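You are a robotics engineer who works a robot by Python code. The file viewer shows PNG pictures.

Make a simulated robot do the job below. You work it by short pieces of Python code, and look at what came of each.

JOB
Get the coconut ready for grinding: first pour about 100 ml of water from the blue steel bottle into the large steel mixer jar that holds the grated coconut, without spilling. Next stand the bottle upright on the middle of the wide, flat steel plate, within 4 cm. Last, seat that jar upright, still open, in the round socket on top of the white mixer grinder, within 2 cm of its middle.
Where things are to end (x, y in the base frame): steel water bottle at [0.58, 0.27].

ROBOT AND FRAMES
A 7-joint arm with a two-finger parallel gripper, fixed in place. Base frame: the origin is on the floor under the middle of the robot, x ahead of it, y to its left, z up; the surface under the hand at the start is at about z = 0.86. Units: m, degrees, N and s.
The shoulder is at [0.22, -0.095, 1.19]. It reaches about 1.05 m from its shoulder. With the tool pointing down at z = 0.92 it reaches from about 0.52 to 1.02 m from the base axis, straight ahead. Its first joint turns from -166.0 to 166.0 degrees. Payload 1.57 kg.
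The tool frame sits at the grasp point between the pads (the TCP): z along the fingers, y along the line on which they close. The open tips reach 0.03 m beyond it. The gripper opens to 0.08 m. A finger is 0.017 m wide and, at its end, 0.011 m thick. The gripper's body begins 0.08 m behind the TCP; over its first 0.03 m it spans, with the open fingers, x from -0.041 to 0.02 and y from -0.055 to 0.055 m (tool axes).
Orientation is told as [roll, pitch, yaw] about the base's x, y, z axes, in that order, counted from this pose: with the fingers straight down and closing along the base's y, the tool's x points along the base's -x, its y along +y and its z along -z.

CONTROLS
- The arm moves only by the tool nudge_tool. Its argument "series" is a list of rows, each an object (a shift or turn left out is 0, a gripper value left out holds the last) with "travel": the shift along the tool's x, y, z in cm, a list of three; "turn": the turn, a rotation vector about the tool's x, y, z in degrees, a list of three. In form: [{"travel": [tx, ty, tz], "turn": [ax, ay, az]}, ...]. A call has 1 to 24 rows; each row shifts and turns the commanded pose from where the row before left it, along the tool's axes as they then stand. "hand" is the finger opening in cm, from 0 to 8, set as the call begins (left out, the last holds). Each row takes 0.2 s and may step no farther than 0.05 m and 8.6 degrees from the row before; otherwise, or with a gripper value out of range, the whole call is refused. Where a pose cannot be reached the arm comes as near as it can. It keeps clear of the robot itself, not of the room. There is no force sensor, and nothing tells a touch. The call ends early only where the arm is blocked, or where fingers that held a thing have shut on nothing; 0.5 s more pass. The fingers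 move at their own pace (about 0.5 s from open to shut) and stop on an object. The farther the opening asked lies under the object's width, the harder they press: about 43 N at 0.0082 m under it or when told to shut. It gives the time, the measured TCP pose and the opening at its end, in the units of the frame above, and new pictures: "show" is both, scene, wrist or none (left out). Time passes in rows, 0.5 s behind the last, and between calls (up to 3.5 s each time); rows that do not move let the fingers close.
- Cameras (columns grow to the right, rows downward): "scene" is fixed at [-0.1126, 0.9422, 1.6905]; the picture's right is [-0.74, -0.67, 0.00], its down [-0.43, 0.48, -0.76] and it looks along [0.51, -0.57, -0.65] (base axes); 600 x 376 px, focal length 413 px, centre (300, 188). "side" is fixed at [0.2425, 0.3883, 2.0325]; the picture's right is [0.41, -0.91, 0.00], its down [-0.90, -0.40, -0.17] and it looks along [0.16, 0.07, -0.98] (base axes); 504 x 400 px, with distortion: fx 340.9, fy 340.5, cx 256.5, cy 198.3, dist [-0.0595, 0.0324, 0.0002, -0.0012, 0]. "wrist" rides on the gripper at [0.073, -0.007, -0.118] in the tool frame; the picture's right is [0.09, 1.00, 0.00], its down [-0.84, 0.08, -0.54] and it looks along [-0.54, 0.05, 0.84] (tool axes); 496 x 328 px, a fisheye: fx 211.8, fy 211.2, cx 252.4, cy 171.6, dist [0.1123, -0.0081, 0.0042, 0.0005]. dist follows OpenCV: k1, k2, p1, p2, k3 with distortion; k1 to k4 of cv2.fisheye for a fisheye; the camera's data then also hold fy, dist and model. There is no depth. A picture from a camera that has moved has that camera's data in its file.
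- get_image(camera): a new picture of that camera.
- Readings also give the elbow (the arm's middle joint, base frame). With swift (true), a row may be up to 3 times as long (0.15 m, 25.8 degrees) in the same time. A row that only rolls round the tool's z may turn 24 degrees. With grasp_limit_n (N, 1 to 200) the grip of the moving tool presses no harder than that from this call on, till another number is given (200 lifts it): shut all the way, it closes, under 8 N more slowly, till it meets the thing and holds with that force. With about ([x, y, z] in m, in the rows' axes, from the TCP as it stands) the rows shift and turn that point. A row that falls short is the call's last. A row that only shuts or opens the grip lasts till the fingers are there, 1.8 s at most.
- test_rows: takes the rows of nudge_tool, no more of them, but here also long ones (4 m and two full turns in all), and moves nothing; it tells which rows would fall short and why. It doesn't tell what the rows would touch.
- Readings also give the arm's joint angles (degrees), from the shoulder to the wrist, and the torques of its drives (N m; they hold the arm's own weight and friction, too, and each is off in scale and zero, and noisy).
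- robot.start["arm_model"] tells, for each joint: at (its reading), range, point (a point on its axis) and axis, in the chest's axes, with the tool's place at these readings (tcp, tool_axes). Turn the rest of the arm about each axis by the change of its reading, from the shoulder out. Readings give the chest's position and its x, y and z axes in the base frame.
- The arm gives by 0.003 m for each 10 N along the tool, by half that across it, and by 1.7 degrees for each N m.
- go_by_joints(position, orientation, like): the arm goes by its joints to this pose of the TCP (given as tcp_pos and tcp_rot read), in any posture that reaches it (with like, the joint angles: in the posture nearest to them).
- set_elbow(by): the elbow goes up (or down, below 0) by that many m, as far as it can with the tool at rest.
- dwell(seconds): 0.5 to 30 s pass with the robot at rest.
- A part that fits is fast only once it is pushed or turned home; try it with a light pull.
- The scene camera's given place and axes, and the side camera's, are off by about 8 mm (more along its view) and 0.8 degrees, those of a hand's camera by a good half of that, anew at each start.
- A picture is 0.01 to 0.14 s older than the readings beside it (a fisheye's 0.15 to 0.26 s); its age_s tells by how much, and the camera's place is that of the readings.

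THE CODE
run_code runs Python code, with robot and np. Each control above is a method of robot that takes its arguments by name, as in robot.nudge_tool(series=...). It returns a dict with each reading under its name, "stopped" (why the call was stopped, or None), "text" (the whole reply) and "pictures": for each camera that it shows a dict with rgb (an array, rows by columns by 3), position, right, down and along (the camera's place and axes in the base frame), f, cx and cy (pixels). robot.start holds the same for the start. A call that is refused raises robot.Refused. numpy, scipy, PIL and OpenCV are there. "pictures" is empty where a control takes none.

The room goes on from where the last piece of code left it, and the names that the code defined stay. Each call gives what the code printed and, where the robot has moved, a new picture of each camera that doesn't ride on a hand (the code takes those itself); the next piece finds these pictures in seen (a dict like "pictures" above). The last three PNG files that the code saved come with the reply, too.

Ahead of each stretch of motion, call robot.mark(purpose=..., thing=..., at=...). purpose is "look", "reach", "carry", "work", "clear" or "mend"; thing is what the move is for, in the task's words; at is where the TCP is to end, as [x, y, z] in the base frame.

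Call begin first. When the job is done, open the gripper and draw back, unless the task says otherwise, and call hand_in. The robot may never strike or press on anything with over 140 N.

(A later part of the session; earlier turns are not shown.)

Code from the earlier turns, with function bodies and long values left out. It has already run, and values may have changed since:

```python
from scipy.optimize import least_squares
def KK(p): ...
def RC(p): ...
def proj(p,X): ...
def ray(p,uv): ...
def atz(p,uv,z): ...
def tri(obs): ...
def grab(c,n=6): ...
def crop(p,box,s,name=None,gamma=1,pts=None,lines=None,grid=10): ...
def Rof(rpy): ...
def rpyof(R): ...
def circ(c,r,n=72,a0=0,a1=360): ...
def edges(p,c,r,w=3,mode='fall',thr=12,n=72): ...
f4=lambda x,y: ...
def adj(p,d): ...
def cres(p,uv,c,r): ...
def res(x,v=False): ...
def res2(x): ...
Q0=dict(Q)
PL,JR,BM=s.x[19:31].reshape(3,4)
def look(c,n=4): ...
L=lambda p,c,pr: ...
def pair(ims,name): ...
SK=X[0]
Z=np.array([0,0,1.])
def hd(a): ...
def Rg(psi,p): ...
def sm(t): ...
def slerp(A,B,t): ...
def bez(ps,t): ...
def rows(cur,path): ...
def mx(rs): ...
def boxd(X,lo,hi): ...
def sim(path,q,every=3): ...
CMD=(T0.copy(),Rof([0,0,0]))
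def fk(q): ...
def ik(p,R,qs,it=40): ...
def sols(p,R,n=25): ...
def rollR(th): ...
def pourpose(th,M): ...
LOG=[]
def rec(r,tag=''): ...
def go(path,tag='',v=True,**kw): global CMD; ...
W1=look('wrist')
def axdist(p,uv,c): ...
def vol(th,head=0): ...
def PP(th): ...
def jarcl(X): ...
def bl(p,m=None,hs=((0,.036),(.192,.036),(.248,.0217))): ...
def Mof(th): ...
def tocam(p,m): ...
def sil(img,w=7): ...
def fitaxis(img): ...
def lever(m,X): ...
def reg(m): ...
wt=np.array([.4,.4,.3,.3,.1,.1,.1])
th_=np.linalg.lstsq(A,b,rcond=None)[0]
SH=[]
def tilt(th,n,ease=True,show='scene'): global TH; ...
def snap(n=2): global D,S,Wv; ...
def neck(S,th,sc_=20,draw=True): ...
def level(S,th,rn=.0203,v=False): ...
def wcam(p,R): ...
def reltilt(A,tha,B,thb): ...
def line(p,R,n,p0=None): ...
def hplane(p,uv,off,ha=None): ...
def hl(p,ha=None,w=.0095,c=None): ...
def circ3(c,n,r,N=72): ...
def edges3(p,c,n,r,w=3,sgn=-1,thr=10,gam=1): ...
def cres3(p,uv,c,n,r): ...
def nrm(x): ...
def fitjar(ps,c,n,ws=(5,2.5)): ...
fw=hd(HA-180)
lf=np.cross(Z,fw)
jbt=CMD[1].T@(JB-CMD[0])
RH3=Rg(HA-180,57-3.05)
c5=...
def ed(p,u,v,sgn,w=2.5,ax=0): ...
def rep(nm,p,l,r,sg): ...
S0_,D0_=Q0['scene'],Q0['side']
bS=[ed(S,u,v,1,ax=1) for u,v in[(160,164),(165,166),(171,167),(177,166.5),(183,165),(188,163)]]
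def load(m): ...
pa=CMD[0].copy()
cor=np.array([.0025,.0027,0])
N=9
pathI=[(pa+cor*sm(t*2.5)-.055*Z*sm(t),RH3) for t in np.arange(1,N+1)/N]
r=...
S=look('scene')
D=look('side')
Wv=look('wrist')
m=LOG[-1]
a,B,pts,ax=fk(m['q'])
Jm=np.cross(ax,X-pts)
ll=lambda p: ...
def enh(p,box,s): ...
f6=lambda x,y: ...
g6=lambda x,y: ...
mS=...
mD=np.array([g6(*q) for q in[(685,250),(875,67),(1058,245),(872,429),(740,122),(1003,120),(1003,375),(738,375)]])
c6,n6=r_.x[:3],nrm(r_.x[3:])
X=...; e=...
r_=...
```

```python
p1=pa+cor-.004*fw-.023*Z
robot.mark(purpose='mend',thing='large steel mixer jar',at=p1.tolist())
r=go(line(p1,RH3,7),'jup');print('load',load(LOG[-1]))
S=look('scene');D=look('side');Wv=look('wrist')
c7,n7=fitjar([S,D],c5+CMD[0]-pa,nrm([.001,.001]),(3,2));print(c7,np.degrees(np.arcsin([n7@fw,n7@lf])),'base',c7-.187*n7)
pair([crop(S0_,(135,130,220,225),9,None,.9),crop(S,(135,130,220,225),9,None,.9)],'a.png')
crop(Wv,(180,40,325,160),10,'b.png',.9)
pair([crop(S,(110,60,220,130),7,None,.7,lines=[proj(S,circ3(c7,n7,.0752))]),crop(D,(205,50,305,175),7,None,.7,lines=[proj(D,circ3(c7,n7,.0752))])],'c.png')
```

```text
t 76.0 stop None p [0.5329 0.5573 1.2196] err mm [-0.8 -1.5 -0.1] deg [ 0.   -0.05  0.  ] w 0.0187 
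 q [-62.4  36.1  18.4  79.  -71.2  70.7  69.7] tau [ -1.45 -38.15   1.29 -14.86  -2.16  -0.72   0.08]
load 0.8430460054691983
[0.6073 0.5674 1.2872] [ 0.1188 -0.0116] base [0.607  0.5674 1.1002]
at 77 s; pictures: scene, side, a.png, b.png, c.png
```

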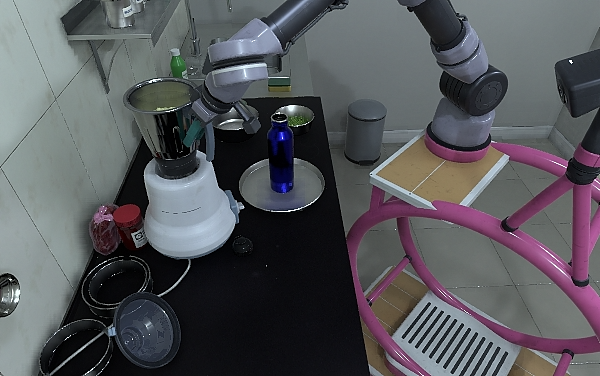

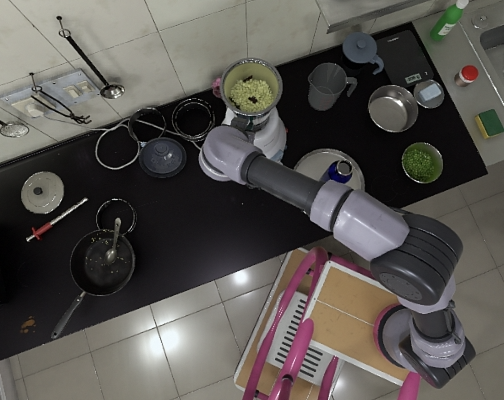

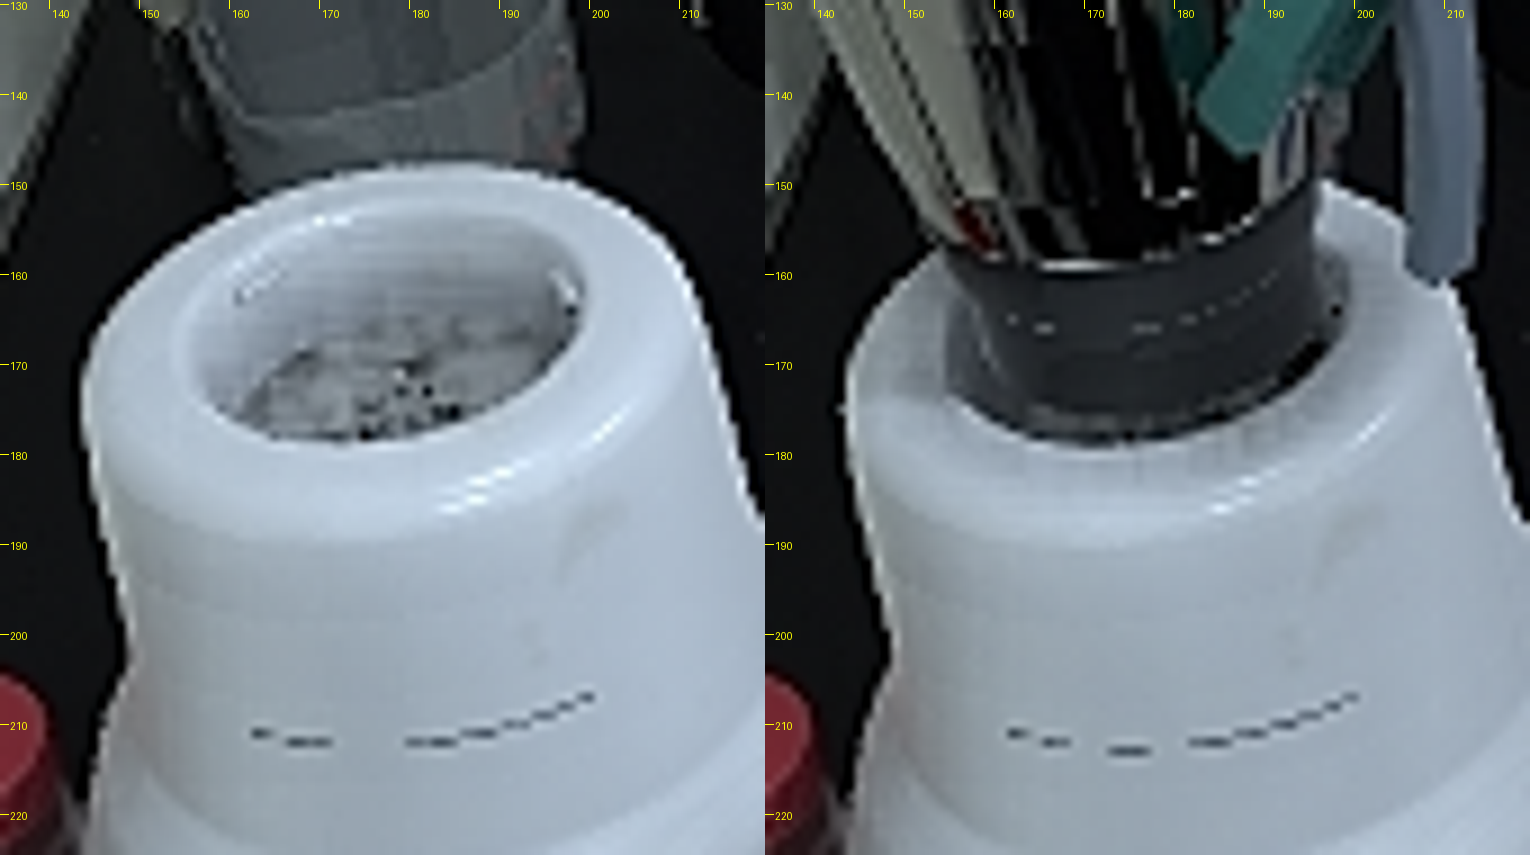

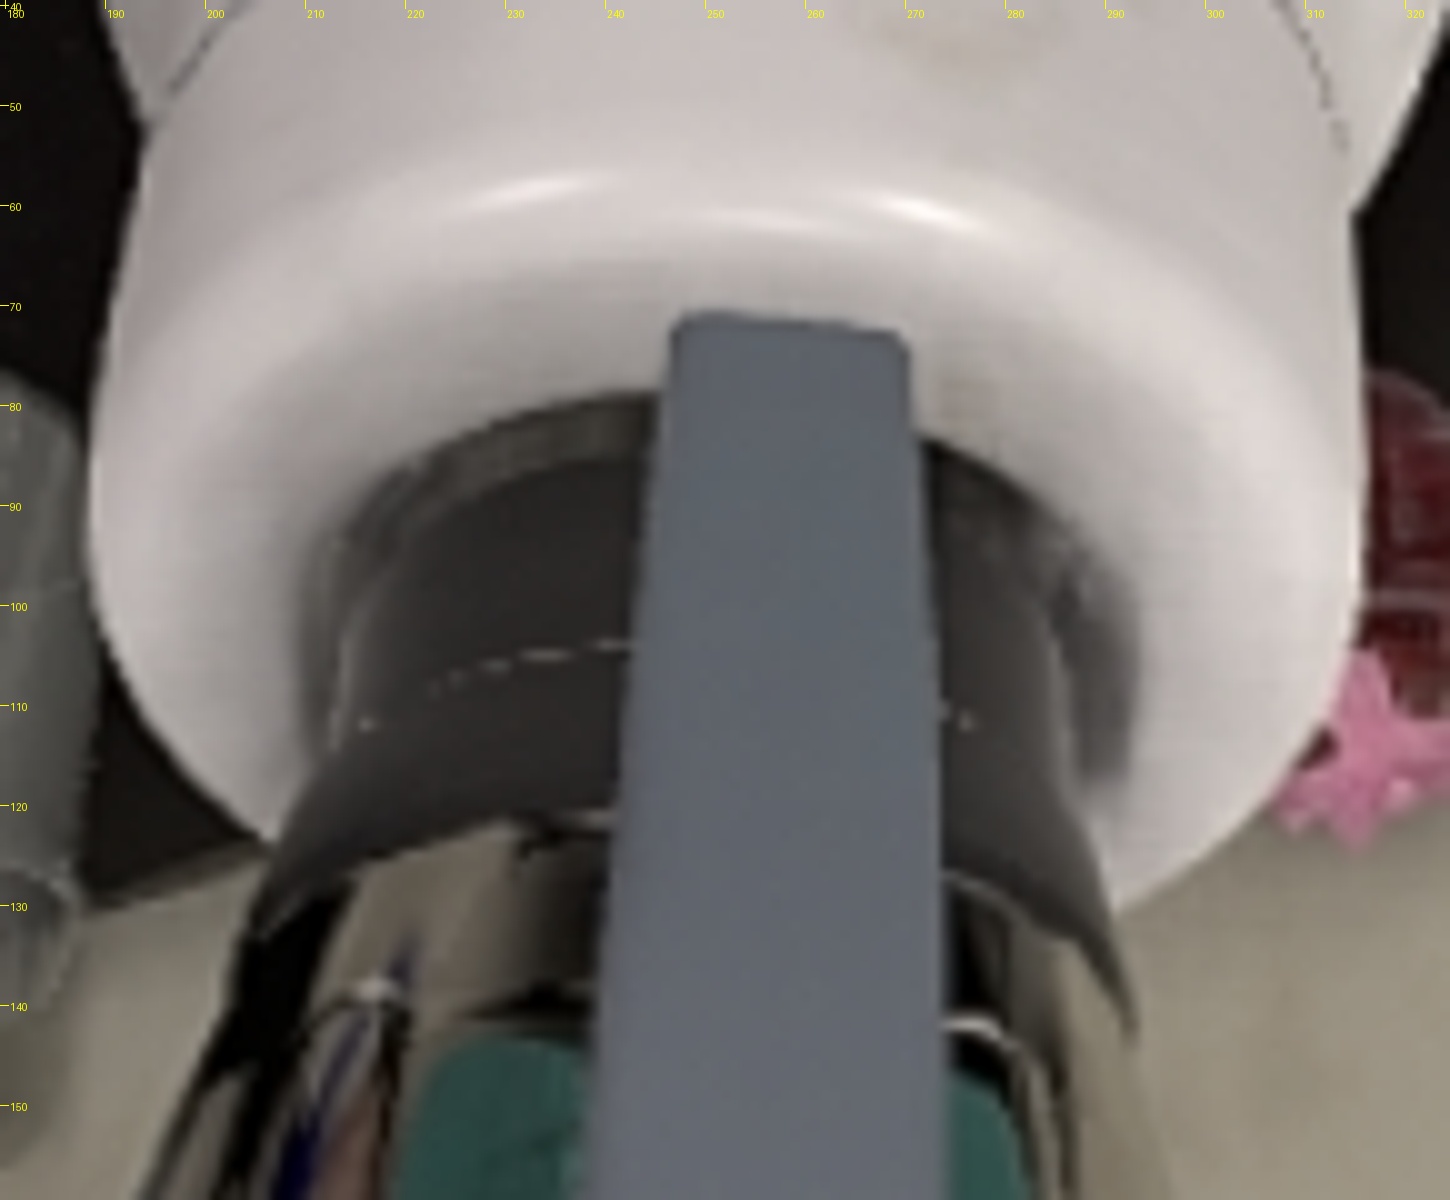

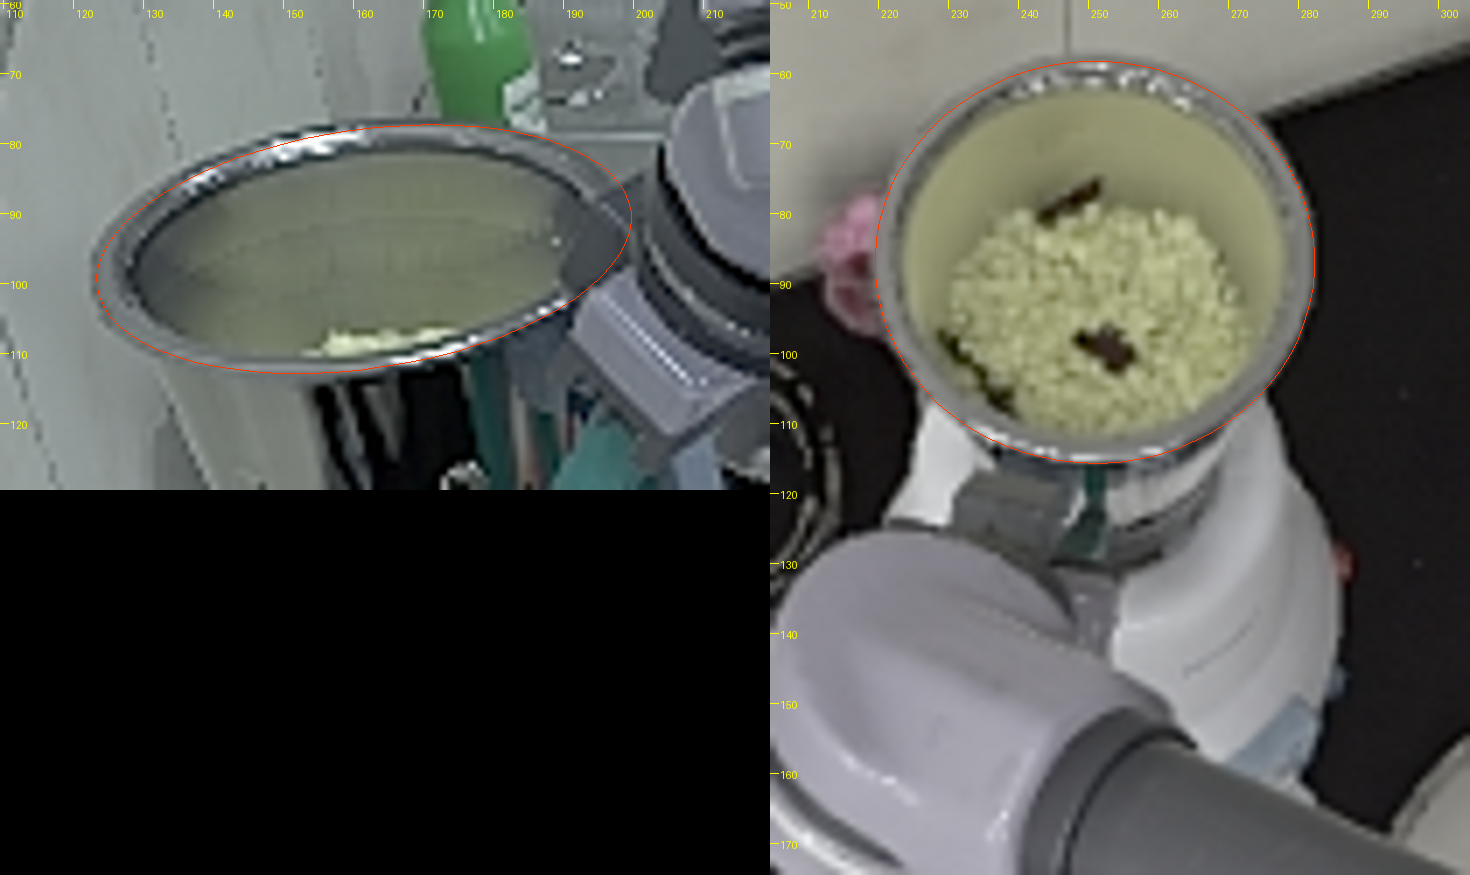

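```python
p2=p1+.0015*lf
robot.mark(purpose='carry',thing='large steel mixer jar',at=(p2-.037*Z).tolist())
def foot(m):
    a,B,pts,ax=fk(m['q']);X=a+B@jbt;e=m['tau']-reg(m)@th_-np.array([-.4,0,-.7,-.1,-.13,-.12,.05])-.87*lever(m,X)
    return -np.linalg.lstsq(np.cross(ax,X-pts)/wt[:,None],e/wt,rcond=None)[0]
for dz,n in((.010,3),(.018,2),(.024,2),(.030,2),(.035,2),(.039,2),(.043,2)):
    r=go(line(p2-dz*Z,RH3,n),'jdown');print('  dz',dz,'load',round(load(LOG[-1]),2),'F',foot(LOG[-1]).round(1))
    if r['stopped'] or load(LOG[-1])<.58:break
S=look('scene');D=look('side');Wv=look('wrist')
c8,n8=fitjar([S,D],c7+LOG[-1]['p']-p1,nrm([.001,.001]),(3,2));print(c8,np.degrees(np.arcsin([n8@fw,n8@lf])),'base',c8-.187*n8)
pair([crop(S,(110,70,230,225),6,None,.8,lines=[proj(S,circ3(c8,n8,.0752))]),crop(Wv,(170,40,330,195),6,None,.8)],'a.png')
```

```text
t 77.9 stop None p [0.532  0.5601 1.2094] err mm [-1.4 -0.1 -0.3] deg [-0.1  -0.15 -0.  ] w 0.0187 
 q [-62.6  36.8  18.2  79.3 -71.5  69.8  71. ] tau [ -0.45 -39.18   1.41 -14.81  -2.09  -0.64   0.  ]
  dz 0.01 load 0.87 F [ 0.4  0.6 -0.7]
t 78.7 stop None p [0.5313 0.5589 1.2017] err mm [-2.1 -1.3  0. ] deg [-0.1  -0.15 -0.  ] w 0.0187 
 q [-62.7  37.2  18.   79.9 -71.8  69.1  72.1] tau [ -0.79 -40.09   1.84 -14.84  -2.    -0.61   0.02]
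  dz 0.018 load 0.9 F [ 1.3  0.8 -1.6]
t 79.4 stop None p [0.5333 0.5588 1.1959] err mm [-0.1 -1.4  0.2] deg [ 0.   -0.05  0.  ] w 0.0187 
 q [-62.6  37.5  18.   80.5 -71.9  68.3  72.9] tau [ -0.82 -40.27   1.29 -14.7   -2.14  -0.53   0.04]
  dz 0.024 load 0.94 F [ 0.8  1.  -1.8]
t 80.3 stop None p [0.533  0.5598 1.1887] err mm [-0.4 -0.4 -1. ] deg [ 0.12 -0.05  0.16] w 0.0187 
 q [-62.7  37.9  17.8  80.7 -72.   67.8  73.6] tau [ -1.02 -39.94   1.36 -14.82  -2.16  -0.68   0.08]
  dz 0.03 load 0.94 F [ 0.5  0.3 -1.2]
t 80.9 stop None p [0.5335 0.561  1.1837] err mm [ 0.1  0.8 -1. ] deg [ 0.12 -0.05  0.16] w 0.0187 
 q [-62.8  38.2  17.7  80.9 -72.2  67.4  74.2] tau [ -0.76 -40.68   1.76 -14.68  -2.    -0.69   0.02]
  dz 0.035 load 0.94 F [ 1.1  0.4 -1.7]
t 81.6 stop None p [0.5318 0.5601 1.183 ] err mm [-1.6 -0.1  2.3] deg [ 0.02 -0.45  0.16] w 0.0187 
 q [-63.   38.2  17.5  81.3 -72.7  67.1  75.1] tau [ -1.34 -36.19   1.95 -11.94  -1.27  -0.55  -0.09]
  dz 0.039 load 0.41 F [ 0.8 -0.2  4.1]
[0.6073 0.5694 1.2504] [-0.5419 -0.3087] base [0.6088 0.5708 1.0634]
at 82 s; pictures: scene, side, a.png
```

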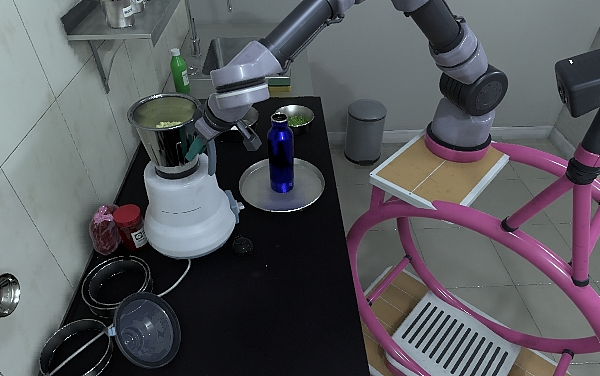

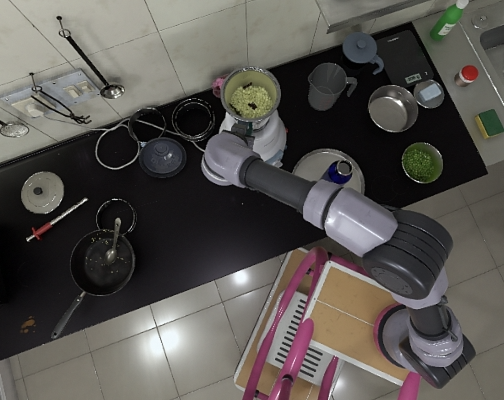

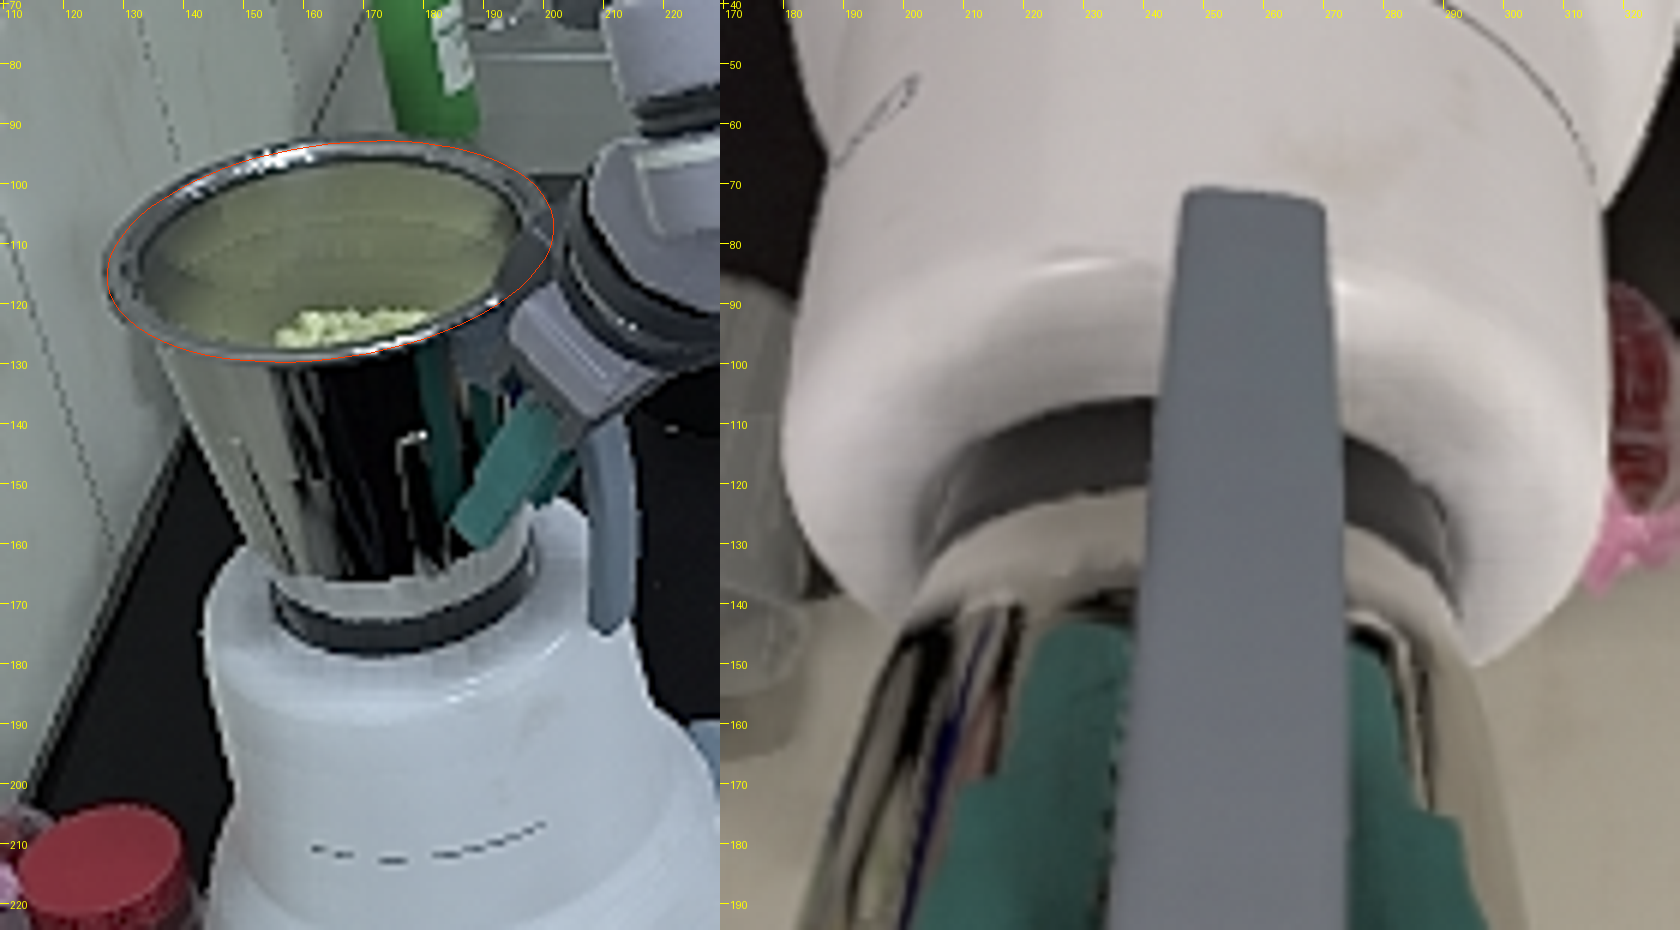

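```python
pe=CMD[0]-.14*RH3[:,2]-.02*fw
pathJ=line(pe,RH3,8);tt=robot.test_rows(series=rows(CMD,pathJ))['text'];print(tt)
robot.mark(purpose='clear',thing='large steel mixer jar',at=pe.tolist())
r=go([CMD],'open',hand=8)
if r['gripper_width']>.06 and 'every' in tt: r=go(pathJ,'empty')
S=look('scene',6);D=look('side',6);Wv=look('wrist')
c9,n9=fitjar([S,D],c8,nrm([.001,.001]),(3,2));print(c9,np.degrees(np.arcsin([n9@fw,n9@lf])),'base',c9-.187*n9,'socket',SK)
pair([crop(x,(20,50,380,376),2,None,.7,grid=0) for x in(S0_,S)],'a.png')
pair([crop(x,(0,20,460,340),2,None,.7,grid=0) for x in(D0_,D)],'b.png')
crop(Wv,(0,0,496,328),3,'c.png',.8,grid=0)
```

```text
every row is in reach
t 82.9 stop None p [0.5328 0.5589 1.1789] err mm [-0.6 -1.3 -1.8] deg [0.22 0.35 0.16] w 0.0799 
 q [-62.7  38.4  17.8  80.9 -71.9  67.3  74.2] tau [ -0.86 -32.88   1.54 -10.35  -0.59  -0.26   0.06]
t 85.0 stop None p [0.4328 0.5396 1.2958] err mm [-0.2 -0.6  1.9] deg [0.22 0.35 0.16] w 0.0799 
 q [-69.8  28.2  18.7  80.5 -70.3  81.8  67.3] tau [ -0.88 -27.72   1.1  -11.09  -0.68  -0.14   0.07]
[0.611  0.5701 1.25  ] [ 0.6259 -0.2031] base [0.6089 0.5703 1.063 ] socket [0.6123 0.5709 1.1018]
at 85 s; pictures: scene, side, a.png, b.png, c.png
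```

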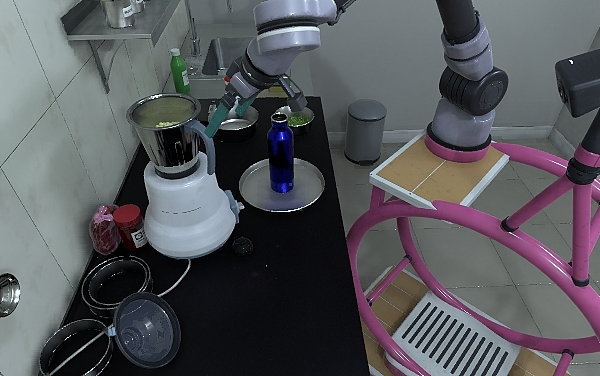

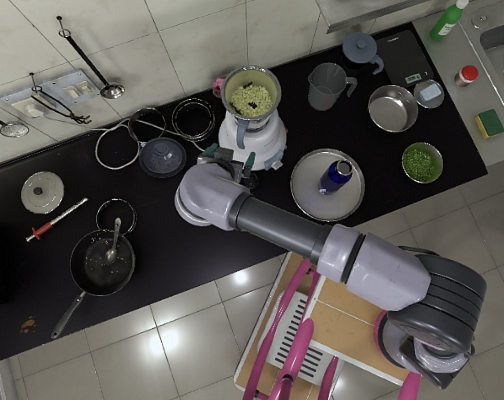

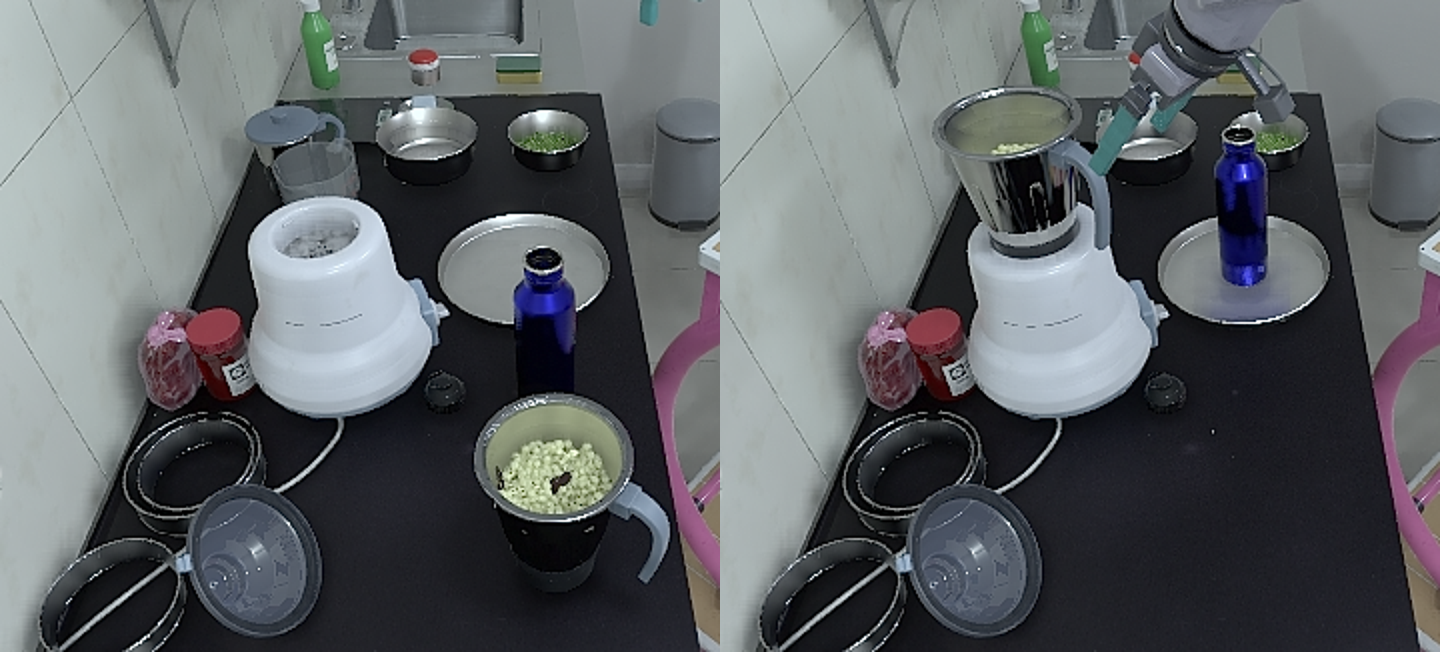

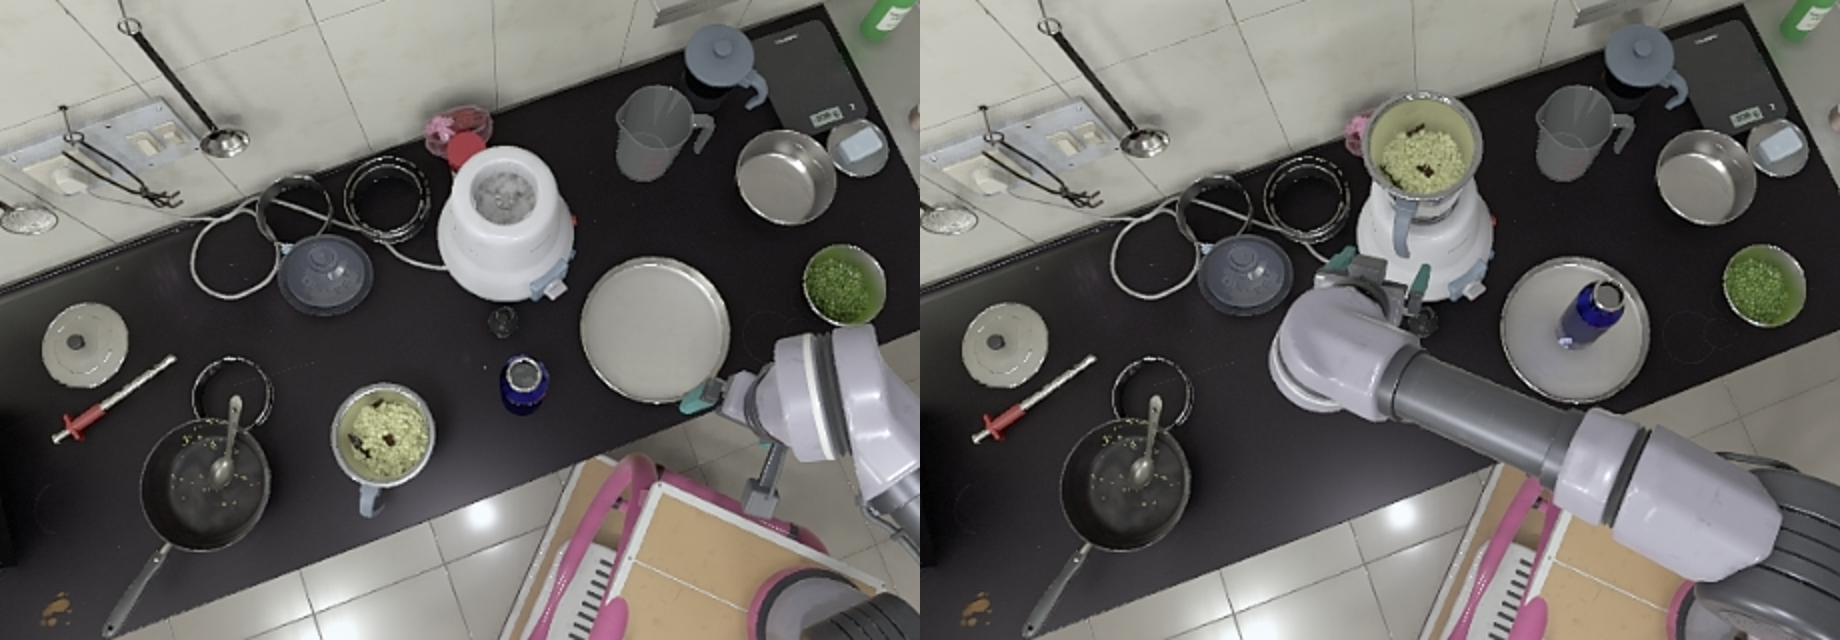

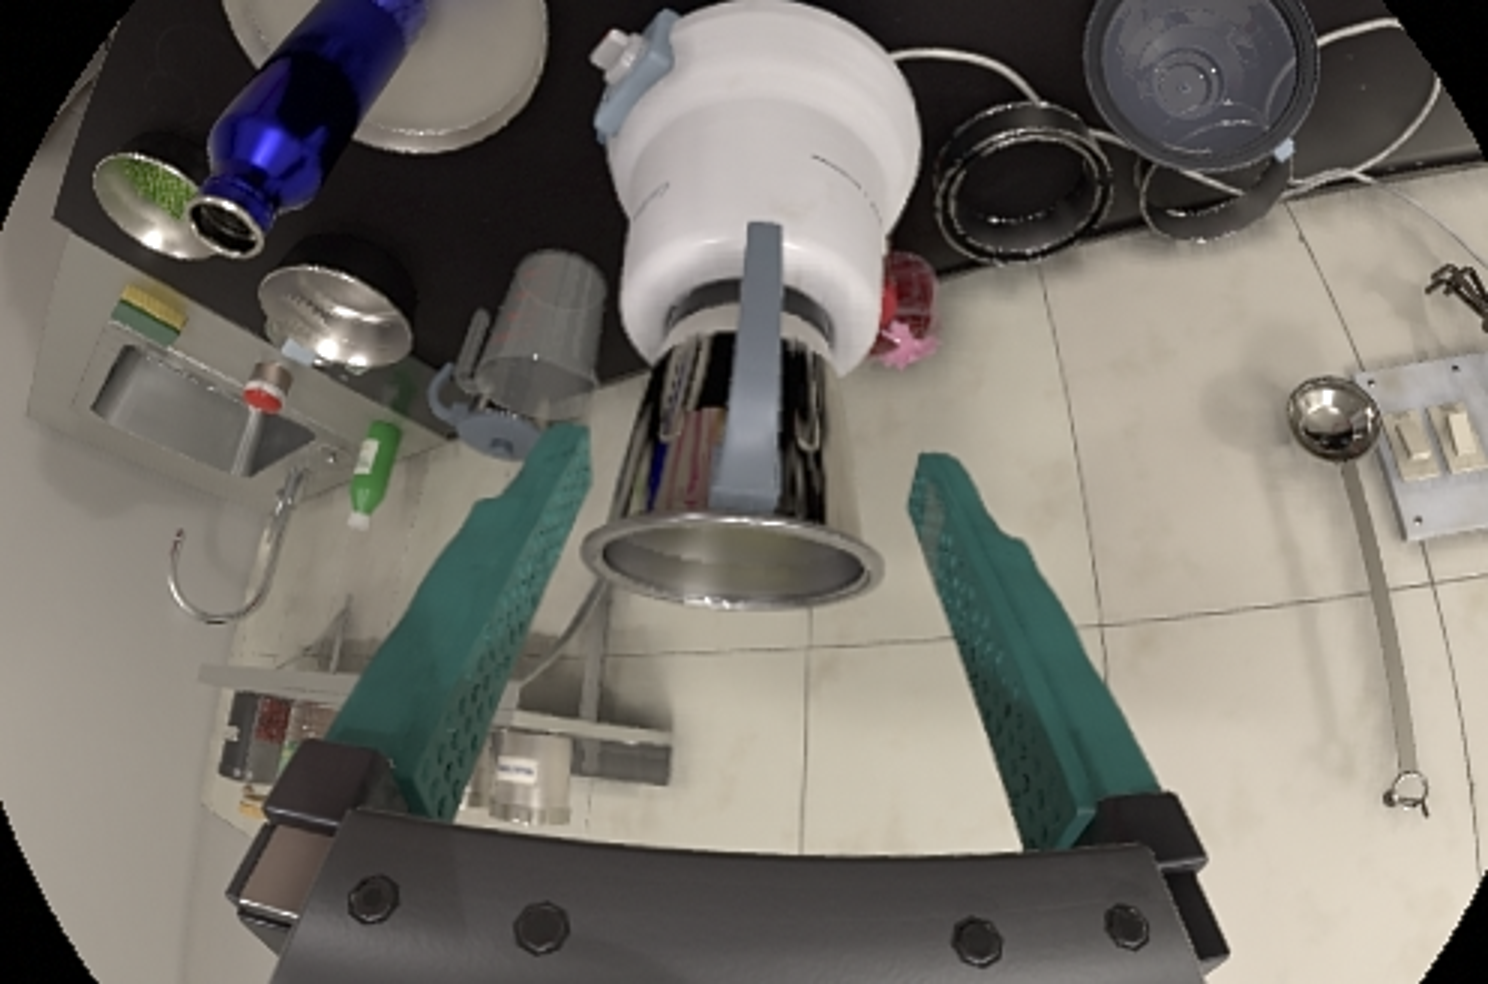

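Request:
hand_in()

```text
Handed in.
```

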